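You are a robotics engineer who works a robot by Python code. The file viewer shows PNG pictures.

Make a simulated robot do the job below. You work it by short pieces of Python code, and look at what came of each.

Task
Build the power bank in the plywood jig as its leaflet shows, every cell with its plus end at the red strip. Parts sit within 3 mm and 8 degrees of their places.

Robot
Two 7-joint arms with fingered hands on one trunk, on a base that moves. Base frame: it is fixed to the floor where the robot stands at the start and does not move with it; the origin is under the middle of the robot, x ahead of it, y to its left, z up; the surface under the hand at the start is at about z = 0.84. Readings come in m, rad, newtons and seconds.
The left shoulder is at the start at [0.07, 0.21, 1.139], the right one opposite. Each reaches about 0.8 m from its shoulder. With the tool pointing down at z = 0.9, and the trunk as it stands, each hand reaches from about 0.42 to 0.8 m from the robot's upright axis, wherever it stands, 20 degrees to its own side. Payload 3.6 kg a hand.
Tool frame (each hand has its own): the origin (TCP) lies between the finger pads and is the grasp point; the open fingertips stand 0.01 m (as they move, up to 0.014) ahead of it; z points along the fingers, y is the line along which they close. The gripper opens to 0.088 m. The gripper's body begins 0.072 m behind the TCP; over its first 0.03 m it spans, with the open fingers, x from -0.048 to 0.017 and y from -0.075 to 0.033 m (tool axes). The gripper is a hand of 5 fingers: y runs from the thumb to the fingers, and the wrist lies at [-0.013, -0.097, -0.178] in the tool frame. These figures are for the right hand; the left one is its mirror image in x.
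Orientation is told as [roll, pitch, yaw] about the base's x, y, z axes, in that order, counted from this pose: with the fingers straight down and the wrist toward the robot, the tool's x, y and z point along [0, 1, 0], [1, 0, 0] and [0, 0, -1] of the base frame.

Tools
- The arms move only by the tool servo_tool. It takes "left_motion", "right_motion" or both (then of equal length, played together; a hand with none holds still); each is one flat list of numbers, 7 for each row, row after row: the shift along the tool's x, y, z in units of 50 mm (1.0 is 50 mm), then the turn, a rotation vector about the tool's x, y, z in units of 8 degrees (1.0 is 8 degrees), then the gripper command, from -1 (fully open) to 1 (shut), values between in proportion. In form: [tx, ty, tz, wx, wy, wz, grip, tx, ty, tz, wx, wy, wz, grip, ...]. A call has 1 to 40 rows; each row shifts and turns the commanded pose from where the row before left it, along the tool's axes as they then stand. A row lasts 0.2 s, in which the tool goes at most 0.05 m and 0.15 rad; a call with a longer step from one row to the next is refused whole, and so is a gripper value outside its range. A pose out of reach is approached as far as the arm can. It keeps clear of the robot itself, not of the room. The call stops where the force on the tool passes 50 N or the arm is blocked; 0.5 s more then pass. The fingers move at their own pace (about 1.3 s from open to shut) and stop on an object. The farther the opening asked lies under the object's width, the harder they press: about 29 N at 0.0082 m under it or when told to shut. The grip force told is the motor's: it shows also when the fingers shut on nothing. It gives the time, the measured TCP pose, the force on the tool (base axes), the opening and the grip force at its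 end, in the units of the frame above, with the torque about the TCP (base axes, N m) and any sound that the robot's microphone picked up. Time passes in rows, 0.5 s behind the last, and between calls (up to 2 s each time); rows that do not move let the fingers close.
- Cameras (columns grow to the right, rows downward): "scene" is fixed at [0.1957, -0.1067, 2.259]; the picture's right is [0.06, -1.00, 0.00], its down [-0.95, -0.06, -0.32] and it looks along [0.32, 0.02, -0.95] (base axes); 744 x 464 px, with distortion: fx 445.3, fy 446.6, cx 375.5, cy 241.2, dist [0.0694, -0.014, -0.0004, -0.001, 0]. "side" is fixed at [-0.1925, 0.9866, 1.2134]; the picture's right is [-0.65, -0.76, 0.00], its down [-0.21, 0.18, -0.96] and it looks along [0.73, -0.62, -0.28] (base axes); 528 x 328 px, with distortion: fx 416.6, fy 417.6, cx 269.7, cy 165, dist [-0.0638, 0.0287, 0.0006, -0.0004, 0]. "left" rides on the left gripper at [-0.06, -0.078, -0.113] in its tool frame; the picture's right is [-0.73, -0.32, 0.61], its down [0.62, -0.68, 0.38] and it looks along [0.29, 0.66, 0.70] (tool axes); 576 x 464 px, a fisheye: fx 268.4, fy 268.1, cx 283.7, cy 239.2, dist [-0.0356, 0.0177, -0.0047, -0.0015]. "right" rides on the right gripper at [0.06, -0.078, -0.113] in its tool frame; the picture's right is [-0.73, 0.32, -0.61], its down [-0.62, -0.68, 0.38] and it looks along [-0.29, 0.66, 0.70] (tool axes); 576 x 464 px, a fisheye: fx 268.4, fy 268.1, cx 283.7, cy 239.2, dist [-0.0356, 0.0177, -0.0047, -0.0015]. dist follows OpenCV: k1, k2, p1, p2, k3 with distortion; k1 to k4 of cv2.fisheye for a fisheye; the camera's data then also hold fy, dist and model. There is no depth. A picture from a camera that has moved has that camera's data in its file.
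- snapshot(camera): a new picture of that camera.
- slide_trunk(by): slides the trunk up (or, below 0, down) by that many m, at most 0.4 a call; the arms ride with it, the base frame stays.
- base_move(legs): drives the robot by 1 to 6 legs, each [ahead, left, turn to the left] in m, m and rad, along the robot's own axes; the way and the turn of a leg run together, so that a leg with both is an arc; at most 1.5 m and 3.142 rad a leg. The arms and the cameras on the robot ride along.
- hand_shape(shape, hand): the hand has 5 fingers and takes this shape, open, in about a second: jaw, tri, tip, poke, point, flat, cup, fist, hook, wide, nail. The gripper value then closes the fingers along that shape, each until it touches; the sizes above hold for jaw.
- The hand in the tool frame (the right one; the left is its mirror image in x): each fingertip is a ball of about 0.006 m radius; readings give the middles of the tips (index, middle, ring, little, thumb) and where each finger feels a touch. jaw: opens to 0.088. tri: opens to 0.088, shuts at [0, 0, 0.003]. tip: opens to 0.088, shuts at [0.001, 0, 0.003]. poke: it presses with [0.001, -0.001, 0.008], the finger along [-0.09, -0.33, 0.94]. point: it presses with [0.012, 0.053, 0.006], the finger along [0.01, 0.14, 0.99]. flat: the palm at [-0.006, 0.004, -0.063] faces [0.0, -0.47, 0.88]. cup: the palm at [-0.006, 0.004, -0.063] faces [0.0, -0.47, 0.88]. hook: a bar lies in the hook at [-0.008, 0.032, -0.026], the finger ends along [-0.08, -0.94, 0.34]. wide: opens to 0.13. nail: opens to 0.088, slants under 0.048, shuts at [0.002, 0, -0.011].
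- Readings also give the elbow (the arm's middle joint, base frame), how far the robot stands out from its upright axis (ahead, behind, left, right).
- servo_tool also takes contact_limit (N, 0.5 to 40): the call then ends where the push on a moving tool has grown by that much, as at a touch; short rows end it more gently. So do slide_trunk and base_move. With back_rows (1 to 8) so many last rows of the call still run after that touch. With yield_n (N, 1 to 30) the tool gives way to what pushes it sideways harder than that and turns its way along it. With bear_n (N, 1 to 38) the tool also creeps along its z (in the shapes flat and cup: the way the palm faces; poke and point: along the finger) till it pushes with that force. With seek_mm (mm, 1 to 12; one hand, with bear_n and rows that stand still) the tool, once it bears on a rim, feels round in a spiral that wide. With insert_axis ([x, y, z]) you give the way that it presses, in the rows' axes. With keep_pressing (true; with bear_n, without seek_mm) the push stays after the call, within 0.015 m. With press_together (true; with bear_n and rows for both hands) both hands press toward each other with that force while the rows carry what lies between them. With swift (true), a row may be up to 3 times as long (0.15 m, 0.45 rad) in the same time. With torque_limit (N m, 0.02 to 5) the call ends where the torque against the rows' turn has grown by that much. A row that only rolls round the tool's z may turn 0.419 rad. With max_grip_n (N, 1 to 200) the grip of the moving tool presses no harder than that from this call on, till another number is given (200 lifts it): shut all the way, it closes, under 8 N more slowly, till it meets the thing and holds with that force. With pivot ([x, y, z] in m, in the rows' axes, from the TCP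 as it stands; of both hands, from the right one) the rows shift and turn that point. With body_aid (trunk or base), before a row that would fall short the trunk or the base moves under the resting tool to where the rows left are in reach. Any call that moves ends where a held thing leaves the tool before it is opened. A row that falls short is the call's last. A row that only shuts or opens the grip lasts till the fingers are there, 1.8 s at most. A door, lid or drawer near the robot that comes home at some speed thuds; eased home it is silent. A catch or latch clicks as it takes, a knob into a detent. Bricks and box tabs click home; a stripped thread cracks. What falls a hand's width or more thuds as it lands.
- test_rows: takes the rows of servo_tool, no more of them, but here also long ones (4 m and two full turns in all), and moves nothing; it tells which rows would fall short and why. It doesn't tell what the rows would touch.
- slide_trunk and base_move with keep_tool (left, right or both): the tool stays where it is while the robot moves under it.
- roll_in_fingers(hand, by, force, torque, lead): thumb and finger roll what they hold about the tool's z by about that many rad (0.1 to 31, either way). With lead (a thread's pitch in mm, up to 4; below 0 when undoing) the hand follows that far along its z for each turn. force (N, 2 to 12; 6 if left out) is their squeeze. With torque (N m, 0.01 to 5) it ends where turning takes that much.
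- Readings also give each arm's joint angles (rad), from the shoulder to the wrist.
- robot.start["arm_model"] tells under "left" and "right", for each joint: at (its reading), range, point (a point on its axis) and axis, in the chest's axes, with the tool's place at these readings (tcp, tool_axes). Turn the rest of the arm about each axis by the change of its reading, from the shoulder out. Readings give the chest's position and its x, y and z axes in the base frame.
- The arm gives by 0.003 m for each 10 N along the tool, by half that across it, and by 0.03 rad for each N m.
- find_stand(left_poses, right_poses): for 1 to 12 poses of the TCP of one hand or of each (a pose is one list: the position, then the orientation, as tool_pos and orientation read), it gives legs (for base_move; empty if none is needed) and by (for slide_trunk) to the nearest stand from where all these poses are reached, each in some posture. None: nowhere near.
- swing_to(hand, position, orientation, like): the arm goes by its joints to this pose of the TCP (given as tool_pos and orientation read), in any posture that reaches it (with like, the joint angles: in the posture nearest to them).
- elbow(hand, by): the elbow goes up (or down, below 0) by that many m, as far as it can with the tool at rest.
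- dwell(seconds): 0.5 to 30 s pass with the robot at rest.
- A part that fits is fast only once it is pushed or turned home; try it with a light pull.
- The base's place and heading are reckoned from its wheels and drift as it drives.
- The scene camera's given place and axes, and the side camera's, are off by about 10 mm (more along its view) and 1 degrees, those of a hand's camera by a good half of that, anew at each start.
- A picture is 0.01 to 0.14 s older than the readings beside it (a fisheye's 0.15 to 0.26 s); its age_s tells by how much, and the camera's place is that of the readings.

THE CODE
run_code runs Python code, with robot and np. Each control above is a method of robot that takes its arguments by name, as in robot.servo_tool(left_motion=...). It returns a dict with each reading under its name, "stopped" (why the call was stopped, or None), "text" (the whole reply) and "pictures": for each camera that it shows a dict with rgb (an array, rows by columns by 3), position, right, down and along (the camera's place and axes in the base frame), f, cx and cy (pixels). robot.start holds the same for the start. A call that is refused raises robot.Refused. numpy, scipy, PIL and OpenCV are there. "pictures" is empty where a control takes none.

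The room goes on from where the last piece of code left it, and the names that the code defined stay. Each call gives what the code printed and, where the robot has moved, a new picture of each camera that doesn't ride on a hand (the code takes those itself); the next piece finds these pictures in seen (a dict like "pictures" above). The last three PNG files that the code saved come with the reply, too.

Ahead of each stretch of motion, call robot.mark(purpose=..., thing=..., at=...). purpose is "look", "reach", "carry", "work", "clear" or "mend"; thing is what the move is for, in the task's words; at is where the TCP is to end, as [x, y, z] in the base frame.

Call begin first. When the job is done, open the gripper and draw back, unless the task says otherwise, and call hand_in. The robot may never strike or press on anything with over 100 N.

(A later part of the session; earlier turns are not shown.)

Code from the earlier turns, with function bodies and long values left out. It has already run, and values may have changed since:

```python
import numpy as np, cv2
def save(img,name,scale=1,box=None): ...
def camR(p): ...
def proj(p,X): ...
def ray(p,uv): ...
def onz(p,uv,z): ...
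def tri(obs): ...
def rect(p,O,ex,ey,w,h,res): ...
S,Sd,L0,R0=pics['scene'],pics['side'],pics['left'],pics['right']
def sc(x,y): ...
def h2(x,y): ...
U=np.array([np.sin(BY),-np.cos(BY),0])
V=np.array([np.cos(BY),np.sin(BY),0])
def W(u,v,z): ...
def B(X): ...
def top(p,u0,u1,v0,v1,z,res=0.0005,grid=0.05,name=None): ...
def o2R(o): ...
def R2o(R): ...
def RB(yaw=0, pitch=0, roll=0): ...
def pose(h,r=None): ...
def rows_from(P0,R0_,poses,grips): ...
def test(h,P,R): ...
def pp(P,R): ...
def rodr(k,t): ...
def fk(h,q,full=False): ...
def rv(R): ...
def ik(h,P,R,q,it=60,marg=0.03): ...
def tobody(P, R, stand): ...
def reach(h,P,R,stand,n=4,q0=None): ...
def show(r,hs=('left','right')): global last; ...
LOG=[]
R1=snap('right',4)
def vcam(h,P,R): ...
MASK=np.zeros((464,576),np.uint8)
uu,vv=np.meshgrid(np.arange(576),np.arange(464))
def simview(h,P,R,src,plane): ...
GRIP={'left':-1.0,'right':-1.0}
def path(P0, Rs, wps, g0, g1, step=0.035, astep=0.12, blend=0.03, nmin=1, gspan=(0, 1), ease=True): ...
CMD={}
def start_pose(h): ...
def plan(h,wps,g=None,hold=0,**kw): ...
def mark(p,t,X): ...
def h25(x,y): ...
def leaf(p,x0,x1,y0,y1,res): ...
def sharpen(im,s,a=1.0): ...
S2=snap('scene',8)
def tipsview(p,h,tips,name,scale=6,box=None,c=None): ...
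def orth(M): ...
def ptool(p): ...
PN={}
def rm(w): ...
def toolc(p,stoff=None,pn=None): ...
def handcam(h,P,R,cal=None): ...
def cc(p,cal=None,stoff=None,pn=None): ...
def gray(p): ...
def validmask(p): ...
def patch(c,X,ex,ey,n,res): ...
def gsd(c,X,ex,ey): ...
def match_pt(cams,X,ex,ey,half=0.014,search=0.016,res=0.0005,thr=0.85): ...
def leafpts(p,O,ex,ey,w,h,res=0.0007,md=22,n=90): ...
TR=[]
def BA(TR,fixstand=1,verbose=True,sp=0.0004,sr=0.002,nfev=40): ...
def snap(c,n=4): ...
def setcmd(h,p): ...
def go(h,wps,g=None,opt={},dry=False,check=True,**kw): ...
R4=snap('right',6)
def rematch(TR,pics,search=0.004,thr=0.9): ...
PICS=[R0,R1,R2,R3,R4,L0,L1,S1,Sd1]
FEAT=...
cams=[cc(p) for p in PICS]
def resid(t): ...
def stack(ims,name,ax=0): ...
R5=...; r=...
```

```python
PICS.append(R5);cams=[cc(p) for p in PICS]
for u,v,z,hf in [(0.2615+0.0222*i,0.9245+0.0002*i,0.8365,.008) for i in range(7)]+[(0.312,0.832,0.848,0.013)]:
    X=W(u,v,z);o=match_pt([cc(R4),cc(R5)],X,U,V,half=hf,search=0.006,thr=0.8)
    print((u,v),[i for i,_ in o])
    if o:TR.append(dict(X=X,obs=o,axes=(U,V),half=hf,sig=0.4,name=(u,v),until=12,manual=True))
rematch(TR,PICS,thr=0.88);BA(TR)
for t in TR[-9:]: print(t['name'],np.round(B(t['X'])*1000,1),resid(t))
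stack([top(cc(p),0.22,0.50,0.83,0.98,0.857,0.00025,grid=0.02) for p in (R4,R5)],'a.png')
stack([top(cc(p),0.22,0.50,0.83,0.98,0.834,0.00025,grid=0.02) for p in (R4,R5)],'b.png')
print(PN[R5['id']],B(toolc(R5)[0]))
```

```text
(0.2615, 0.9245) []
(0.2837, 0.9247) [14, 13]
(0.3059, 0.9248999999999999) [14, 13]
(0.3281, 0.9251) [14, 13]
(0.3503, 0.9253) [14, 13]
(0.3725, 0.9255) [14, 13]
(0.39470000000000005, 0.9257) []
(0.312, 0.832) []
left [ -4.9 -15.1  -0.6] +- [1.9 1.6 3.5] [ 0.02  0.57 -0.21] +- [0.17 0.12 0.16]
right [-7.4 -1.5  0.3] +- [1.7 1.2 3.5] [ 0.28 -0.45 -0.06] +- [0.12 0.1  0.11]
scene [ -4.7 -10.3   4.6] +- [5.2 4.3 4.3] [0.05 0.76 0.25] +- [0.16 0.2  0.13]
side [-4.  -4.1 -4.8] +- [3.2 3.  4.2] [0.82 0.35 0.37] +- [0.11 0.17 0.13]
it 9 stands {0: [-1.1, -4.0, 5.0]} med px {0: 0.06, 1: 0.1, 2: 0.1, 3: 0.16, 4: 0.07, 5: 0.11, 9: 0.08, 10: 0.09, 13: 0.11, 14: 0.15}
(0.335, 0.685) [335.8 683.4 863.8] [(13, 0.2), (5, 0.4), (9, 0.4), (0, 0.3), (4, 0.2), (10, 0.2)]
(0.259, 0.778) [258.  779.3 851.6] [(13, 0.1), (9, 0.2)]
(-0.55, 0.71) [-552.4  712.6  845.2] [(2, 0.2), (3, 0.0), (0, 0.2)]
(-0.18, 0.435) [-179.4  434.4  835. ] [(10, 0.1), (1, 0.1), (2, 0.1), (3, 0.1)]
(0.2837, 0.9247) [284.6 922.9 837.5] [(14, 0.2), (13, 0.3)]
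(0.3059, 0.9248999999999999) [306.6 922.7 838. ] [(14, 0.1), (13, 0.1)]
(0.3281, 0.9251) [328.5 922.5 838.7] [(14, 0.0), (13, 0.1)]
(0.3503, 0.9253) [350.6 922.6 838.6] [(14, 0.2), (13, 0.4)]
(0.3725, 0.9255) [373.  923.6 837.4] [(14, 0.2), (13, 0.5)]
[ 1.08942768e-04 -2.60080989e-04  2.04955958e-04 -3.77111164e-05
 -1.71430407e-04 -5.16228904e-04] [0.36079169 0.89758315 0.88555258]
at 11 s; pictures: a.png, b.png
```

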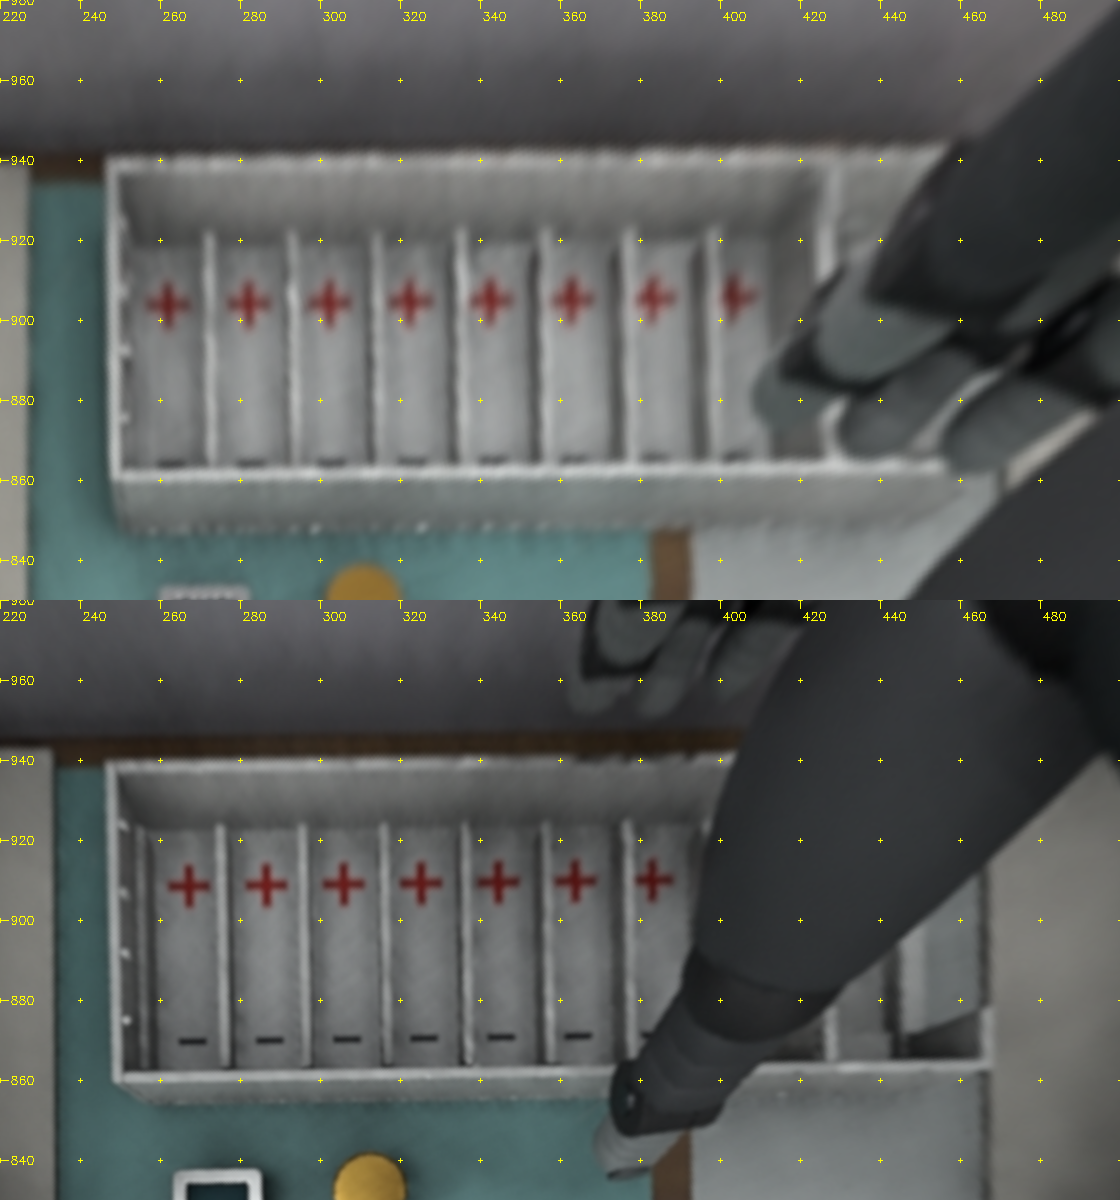

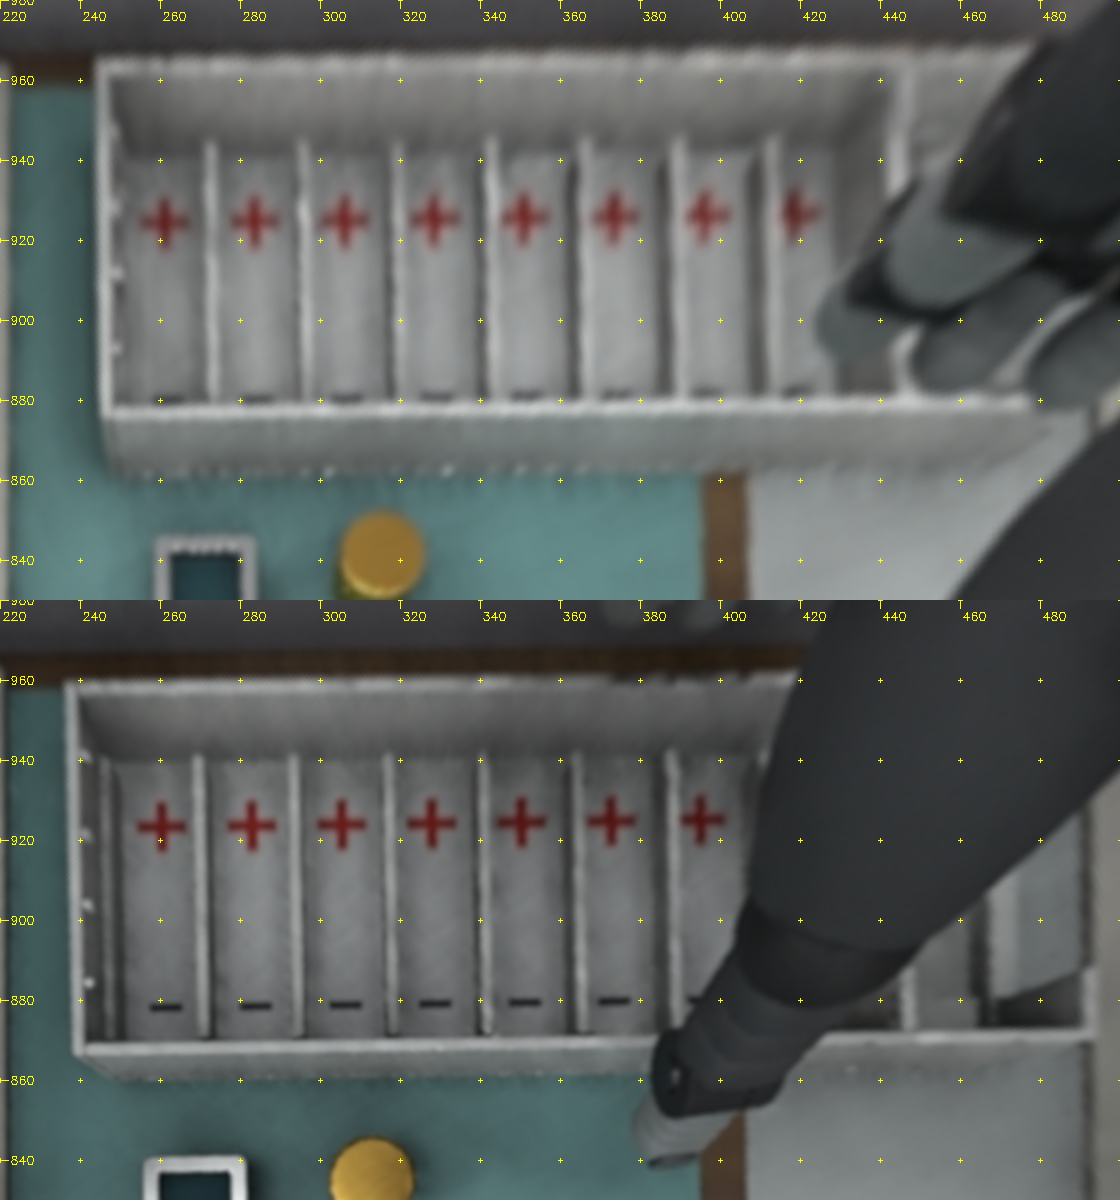

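```python
CMD['right']=toolc(R5)
Rg=RB(0.8)
r=go('right',[(W(0.358,0.901,0.872),Rg),(W(0.358,0.901,0.840),Rg)],step=0.004,blend=0.003,ease=False,opt=dict(contact_limit=2.5))
print(r['text'])
R6=snap('right',4);print(B(ptool(R6)[0]))
save(R6['rgb'],'a.png',2.5)
```

```text
STOPPED stopped in row 11 (right hand): the force on the tool changed by as much as was asked; the commanded pose now lies on the row's line, as far along as the tool got
right uvz [360.9 902.4 852.8] rpy [-0.1 -0.2  0.9] F [-0.1  0.1  0. ] w 0.088 gf 0.1 q [1.564, 0.719, -2.021, 0.941, 1.367, -0.674, 0.798]
{'time_s': 13.8, "right joints allow a turn about the tool's z of": [0.873, -0.698], 'stopped in row 11 (right hand)': "the force on the tool changed by as much as was asked; the commanded pose now lies on the row's line, as far along as the tool got"} {'right_touch': [[0.0061, 0.0396, -0.0091], None, None, None, [0.001, -0.0405, -0.009]]}
  err mm [ 2.9  1.4 12.8] deg [ 0.17 -0.05  0.06]
time_s: 13.8
left_tool_pos: [0.2365, 0.3976, 1.0858]
left_orientation: [-0.005, -0.01, 0.698]
left_ft_force: [-1.0, -0.5, -0.6]
left_wrist_torque: [-0.01, 0.01, 0.05]
left_width: 0.0878
left_finger_force: 0.0
left_shape: jaw
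left_fingertips: [[-0.0052, 0.0491, 0.0021], [0.0094, 0.0496, 0.0022], [0.023, 0.0497, 0.0001], [0.036, 0.0476, -0.0156], [0.0004, -0.0494, 0.0009]]
left_joint angles: [0.621, 2.072, -0.471, 2.173, 1.768, -0.892, 0.426]
left_elbow: [-0.1106, 0.2127, 1.2715]
right_tool_pos: [0.9714, -0.0305, 0.8528]
right_orientation: [-0.001, -0.003, 0.364]
right_ft_force: [0.1, 0.1, 0.0]
right_wrist_torque: [0.02, 0.01, -0.02]
right_width: 0.088
right_finger_force: 0.1
right_shape: jaw
right_fingertips: [[0.0054, 0.0494, 0.0022], [-0.0089, 0.0497, 0.0027], [-0.0237, 0.0499, 0.0004], [-0.036, 0.0483, -0.0161], [0.0007, -0.051, 0.0014]]
right_touch: [[0.0061, 0.0396, -0.0091], -, -, -, [0.001, -0.0405, -0.009]]
right_joint angles: [1.564, 0.719, -2.021, 0.941, 1.367, -0.674, 0.798]
right_elbow: [0.6822, -0.2665, 1.128]
right joints allow a turn about the tool's z of: [0.873, -0.698]
trunk travel left (down, up): [-0.68, 0.26]
robot x, y, heading: [0.188, -0.1679, 0.69]
stands out: [0.752, 0.267, 0.559, 0.464]
chest position: [0.1899, -0.1659, 1.1444]
chest axes: [[0.7707, 0.6372, -0.0025], [-0.6372, 0.7707, -0.0002], [0.0017, 0.0018, 1.0]]
stopped in row 11 (right hand): the force on the tool changed by as much as was asked; the commanded pose now lies on the row's line, as far along as the tool got
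[0.36028745 0.90180022 0.85445679]
at 14 s; pictures: scene, side, a.png
```

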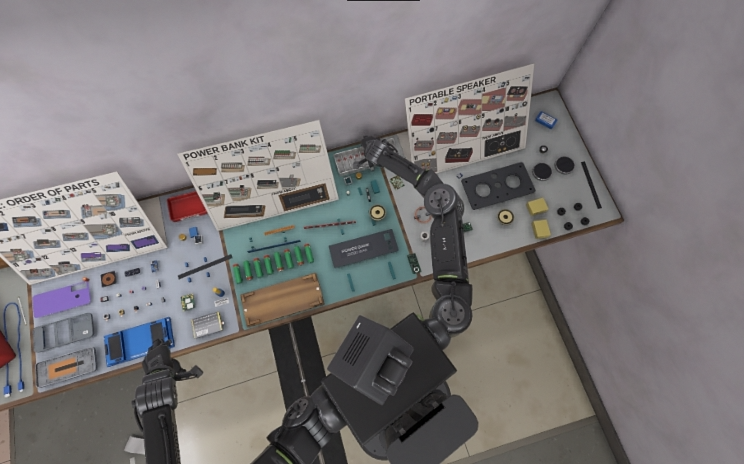

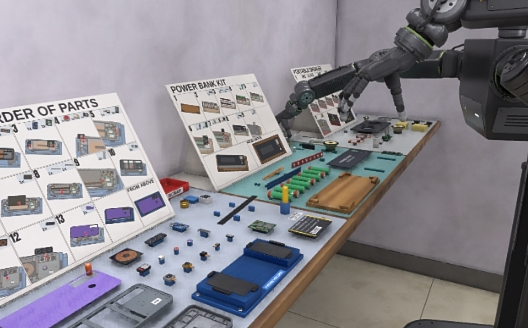

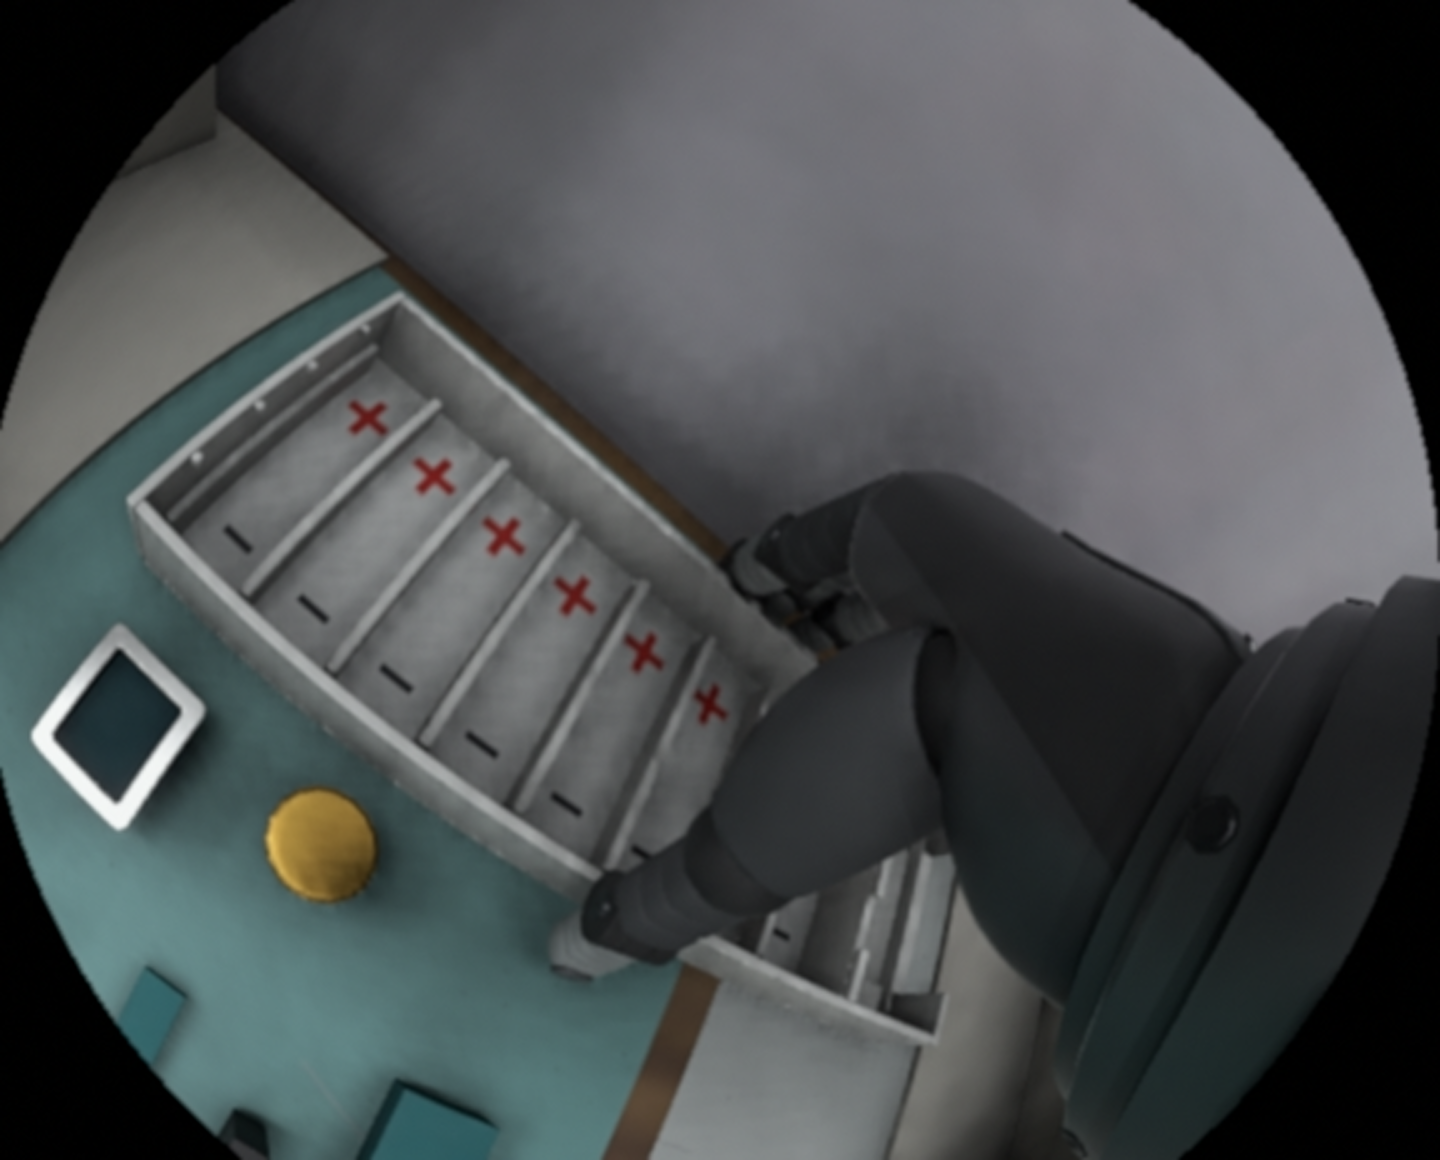

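```python
def grip(h,g,n=3,opt={}):
    r=robot.servo_tool(**{h+'_motion':[0,0,0,0,0,0,float(g)]*n},**opt);GRIP[h]=g;show(r,(h,));print('  tips',r[h+'_fingertips']);return r
CMD['right']=ptool(R6)
r=grip('right',1,1,dict(max_grip_n=16))
R7=snap('right',4);print(B(ptool(R7)[0]))
save(R7['rgb'],'a.png',2.5)
```

```text
right uvz [360.9 902.3 853.2] rpy [-0.1 -0.2  0.9] F [ 0.5 -0.2  0.6] w 0.0819 gf 15.2 q [1.564, 0.719, -2.021, 0.941, 1.367, -0.674, 0.798]
{'time_s': 14.7, "right joints allow a turn about the tool's z of": [0.873, -0.698]} {'left_mean force': [0.0, 0.08, -0.26], 'right_mean force': [-0.12, 0.32, 0.07], 'right_touch': [None, [-0.0078, 0.0379, 0.0024], [-0.0241, 0.0386, 0.0001], None, [0.001, -0.0414, -0.0087]]}
  tips [[0.005, 0.0474, 0.0026], [-0.0094, 0.0431, 0.0024], [-0.024, 0.0423, -0.0001], [-0.0364, 0.0426, -0.0124], [0.0007, -0.051, 0.0014]]
[0.36032874 0.90169101 0.85486043]
at 15 s; pictures: scene, side, a.png
```

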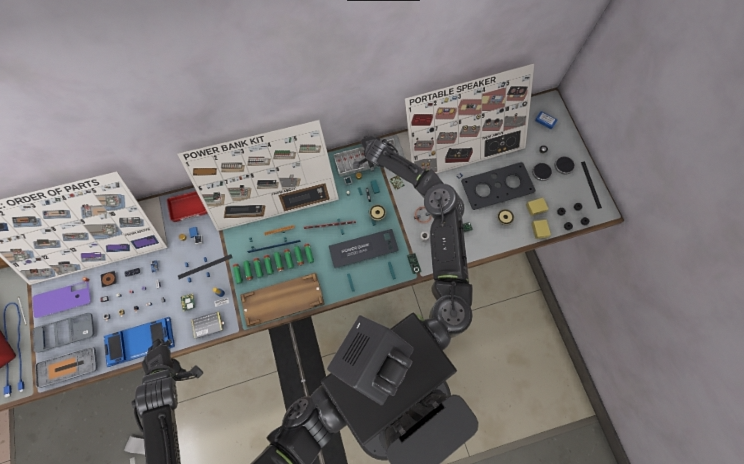

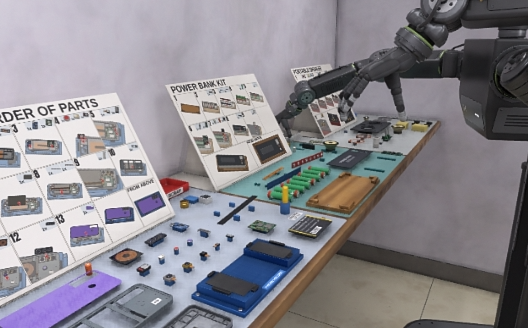

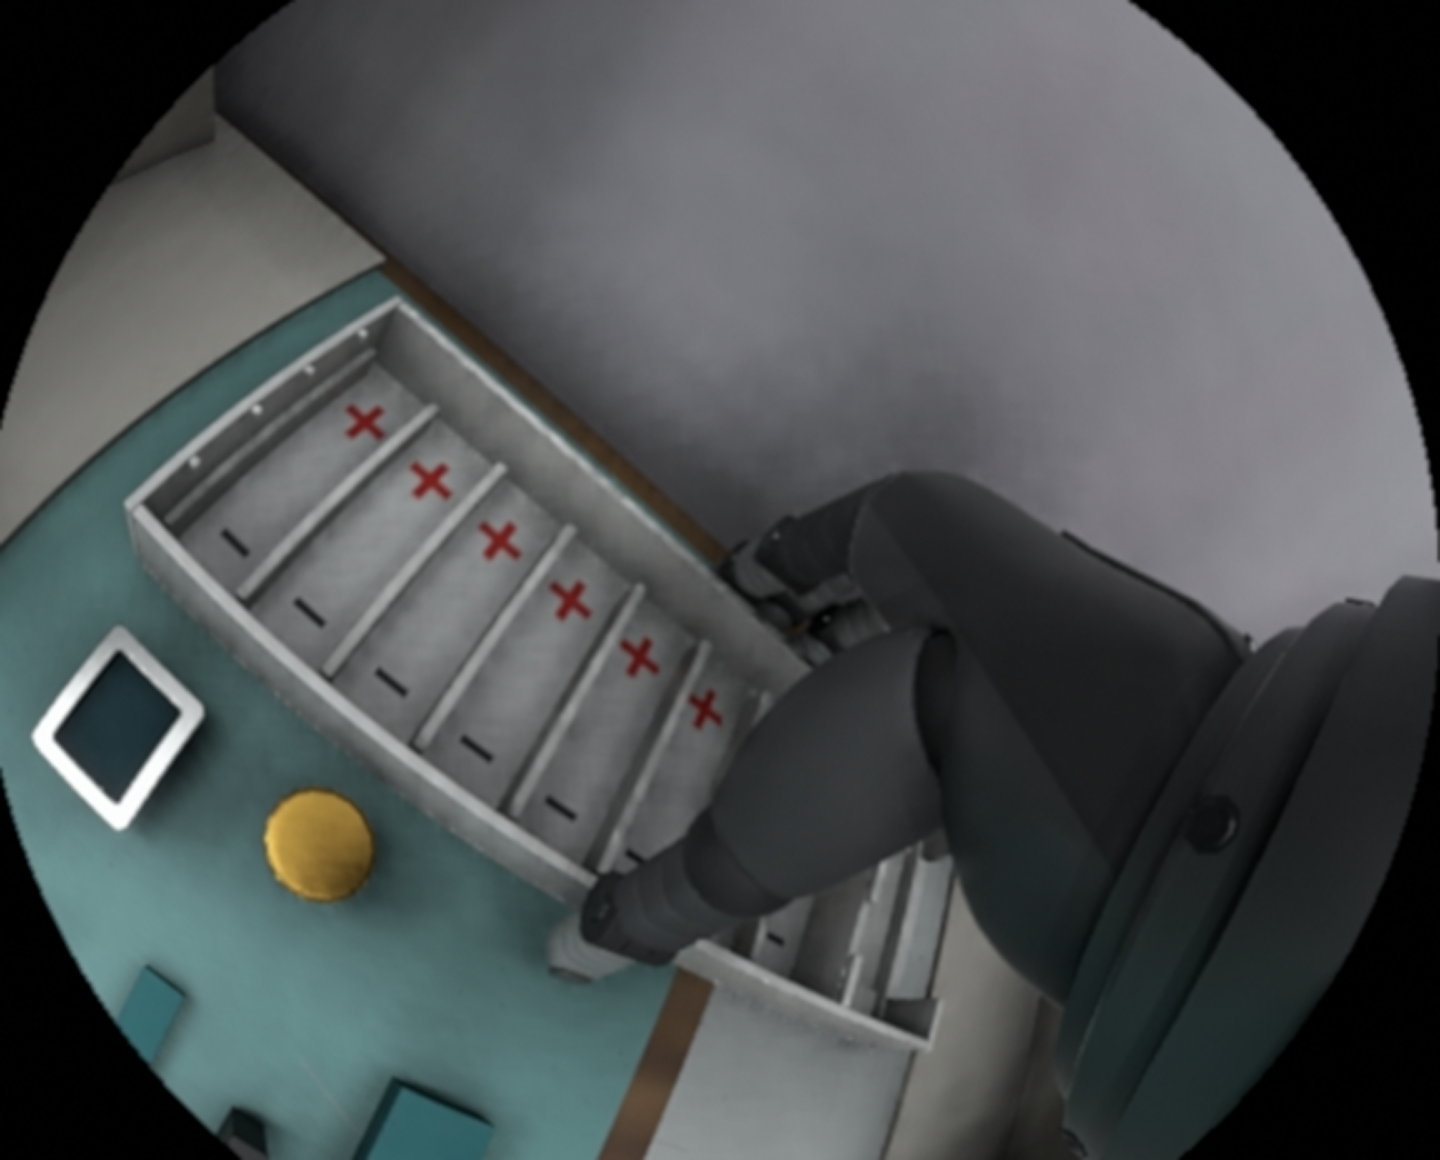

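```python
CMD['right']=((ptool(R7)[0]+pose('right')[0])/2,Rg)
mark('carry','the tray',W(-0.038,0.4825,0.863))
P0=B(CMD['right'][0])
r=go('right',[(W(P0[0],P0[1]-0.002,0.885),Rg),(W(0.361,0.86,0.915),Rg)],step=0.012,blend=0.02)
R8=snap('right',4);print(B(ptool(R8)[0]))
save(R8['rgb'],'a.png',2.5)
```

```text
right uvz [359.6 859.7 915.6] rpy [-0.1 -0.2  0.9] F [ 0.3 -0.2 -0.3] w 0.0782 gf 16.0 q [1.747, 0.892, -2.046, 1.316, 1.216, -0.827, 0.983]
{'time_s': 16.8, "right joints allow a turn about the tool's z of": [1.222, -1.222]} {'right_touch': [[0.0055, 0.0394, -0.0063], [-0.0086, 0.0391, 0.0041], [-0.0227, 0.039, 0.0011], [-0.0362, 0.0387, -0.0076], [0.0011, -0.0405, -0.0074]]}
  err mm [-1.4 -0.3  0.6] deg [ 0.17 -0.05  0.06]
[0.35876588 0.86091814 0.9155902 ]
at 17 s; pictures: scene, side, a.png
```

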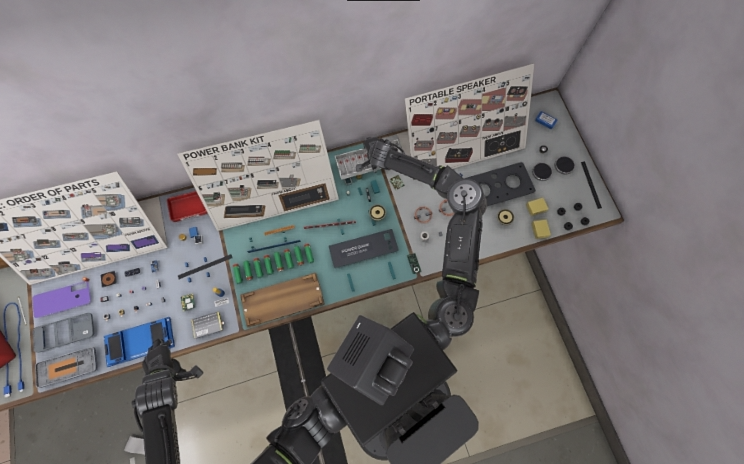

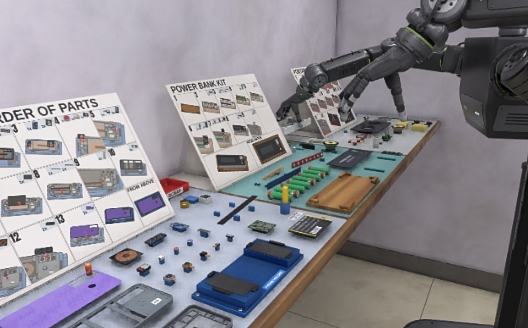

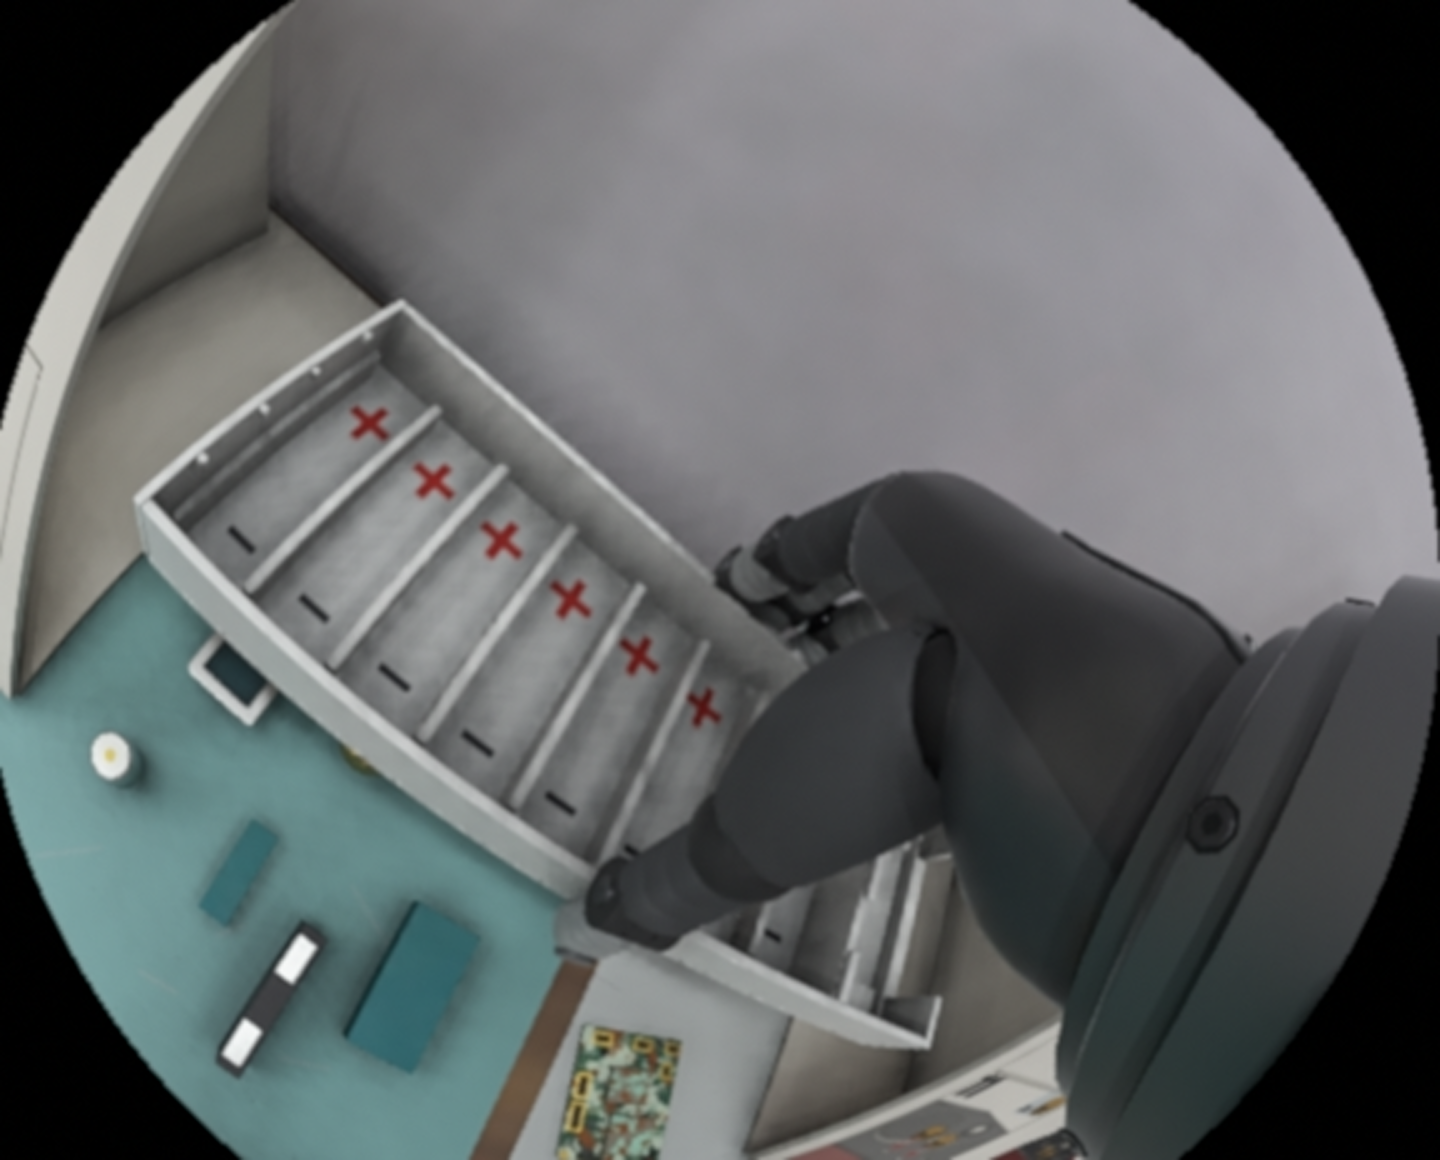

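```python
def plan2(spec):
    # spec: {hand: dict(wps=..., g=..., kw)} ; equal number of rows
    out={};n=0
    for h,s in spec.items():
        s=dict(s);w=s.pop('wps');g=s.pop('g',None);out[h]=plan(h,w,g,**s);n=max(n,len(out[h][1]))
    for h,s in spec.items():
        if len(out[h][1])<n:
            s=dict(s);w=s.pop('wps');g=s.pop('g',None)
            if s.pop('stretch',True):
                s['nmin']=n-1 if s.get('ease',True) and n>3 else n;out[h]=plan(h,w,g,**s)
            k=n-len(out[h][1])
            if k>0: out[h]=(out[h][0]+[0,0,0,0,0,0,out[h][2]]*k,out[h][1]+[out[h][1][-1]]*k,out[h][2])
    return out
def go2(spec,opt={},dry=False):
    o=plan2(spec);args={h+'_motion':o[h][0] for h in o}
    r=robot.test_rows(**args);t=r['text'].split('\n')[0]
    if dry or 'every row is in reach' not in t:print(len(next(iter(o.values()))[1]),'rows:',r['text'][:600])
    if dry:return r
    if 'every row is in reach' not in t: raise RuntimeError('out of reach')
    r=robot.servo_tool(**args,**opt);show(r,tuple(o))
    for h in o:
        GRIP[h]=o[h][2];P,R=pose(h);tg=o[h][1][-1]
        print('  ',h,'err mm',np.round(B(P-tg[0])*1000,1),'deg',np.round(np.degrees(B(rv(R@tg[1].T))),2))
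        CMD[h]=tg if not r['stopped'] else pose(h)
    return r
Rj=RB(0.55)
spec={'right':dict(wps=[(W(0.35,0.68,0.93),Rj),(W(0.02,0.51,0.925),Rj),(W(-0.038,0.4825,0.89),Rj)],step=0.028,blend=0.1),
      'left':dict(wps=[(W(-0.235,0.53,0.96),RB(-80))])}
r=go2(spec,dry=True)
def simview2(h,P,R,src,z=0.84):
    c=handcam(h,P,R); v=ray(c,np.stack([uu,vv],-1))
    t=(z-c['position'][2])/v[...,2]; t=np.where(t>0,t,5); X=c['position']+v*t[...,None]
    q=proj(src,X).astype(np.float32); im=cv2.remap(src['rgb'],q[...,0],q[...,1],cv2.INTER_LINEAR)
    im[(MASK if h=='right' else MASK[:,::-1])>0]=40
    return im
stack([simview2('left',W(-0.235,0.53,0.96),RB(-80),cc(S2)),simview2('left',W(-0.21,0.55,0.94),RB(-65,15),cc(S2))],'a.png',1)
```

```text
24 rows: every row is in reach
left fingertips at the last pose, as now bent (base frame): [[0.438, 0.355, 0.96], [0.451, 0.361, 0.959], [0.463, 0.368, 0.962], [0.473, 0.377, 0.978], [0.393, 0.443, 0.961]]
right fingertips at the last pose, as now bent (base frame): [[0.479, 0.222, 0.885], [0.483, 0.209, 0.885], [0.488, 0.196, 0.888], [0.489, 0.182, 0.9], [0.396, 0.186, 0.886]]
at 17 s; pictures: scene, side, a.png
```

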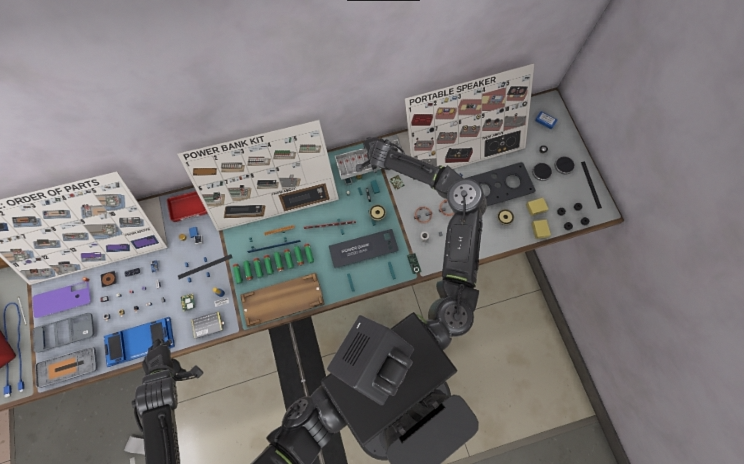

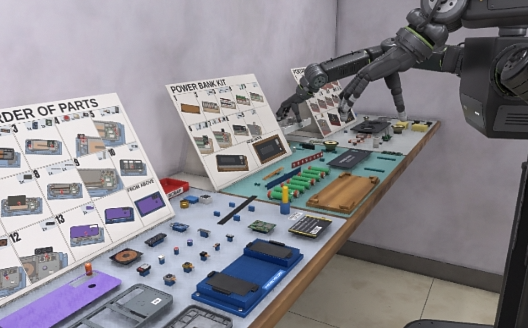

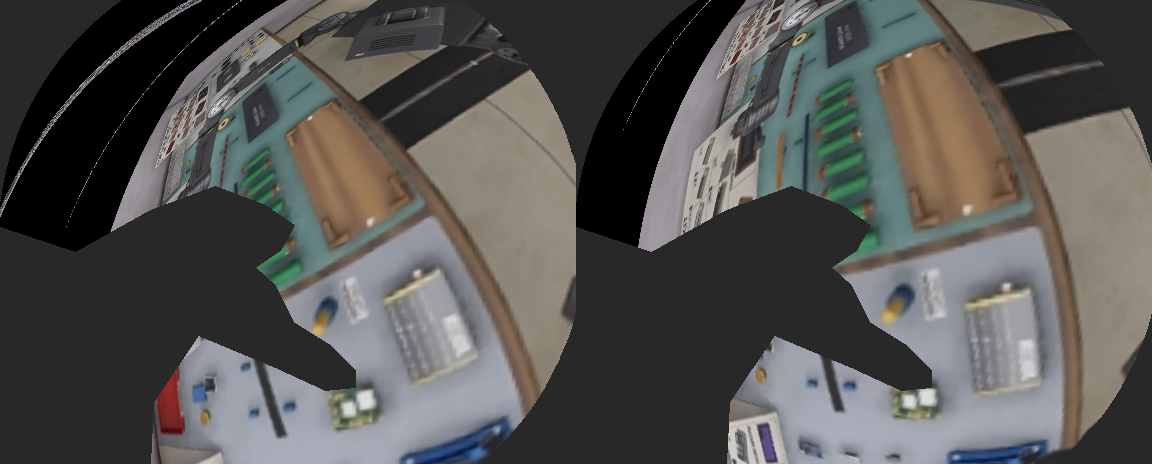

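```python
spec['left']=dict(wps=[(W(-0.228,0.53,0.955),RB(-80))])
r=go2(spec)
R9=snap('right',4);L3=snap('left',4);print(B(ptool(R9)[0]),B(ptool(L3)[0]))
save(R9['rgb'],'a.png',2.5);save(L3['rgb'],'b.png',2.5)
```

```text
right uvz [-38.9 482.3 888. ] rpy [-0.1 -0.2  0.9] F [-0.4  0.  -0.4] w 0.078 gf 16.4 q [1.874, -0.241, -2.028, 1.674, 1.293, -1.421, 2.292]
left uvz [-228.4  531.2  956. ] rpy [  0.2  -0.1 -80. ] F [0.9 0.4 0.4] w 0.0878 gf 0.1 q [1.731, 0.918, -1.838, 1.239, 2.356, -1.405, -1.527]
{'time_s': 22.2, "left joints allow a turn about the tool's z of": [0.0, -3.142], "right joints allow a turn about the tool's z of": [0.175, -1.571]} {'right_touch': [[0.0049, 0.0393, -0.0064], [-0.0093, 0.0386, 0.0042], [-0.0232, 0.0398, 0.0009], [-0.035, 0.0382, -0.0075], [0.0019, -0.0408, -0.0064]]}
   right err mm [-0.9 -0.2 -2. ] deg [ 0.17 -0.11  0.31]
   left err mm [-0.4  1.2  1. ] deg [ 0.25 -0.07 -0.05]
[-0.04154448  0.47987685  0.88910625] [-0.22745332  0.53102166  0.95555558]
at 22 s; pictures: scene, side, a.png, b.png
```

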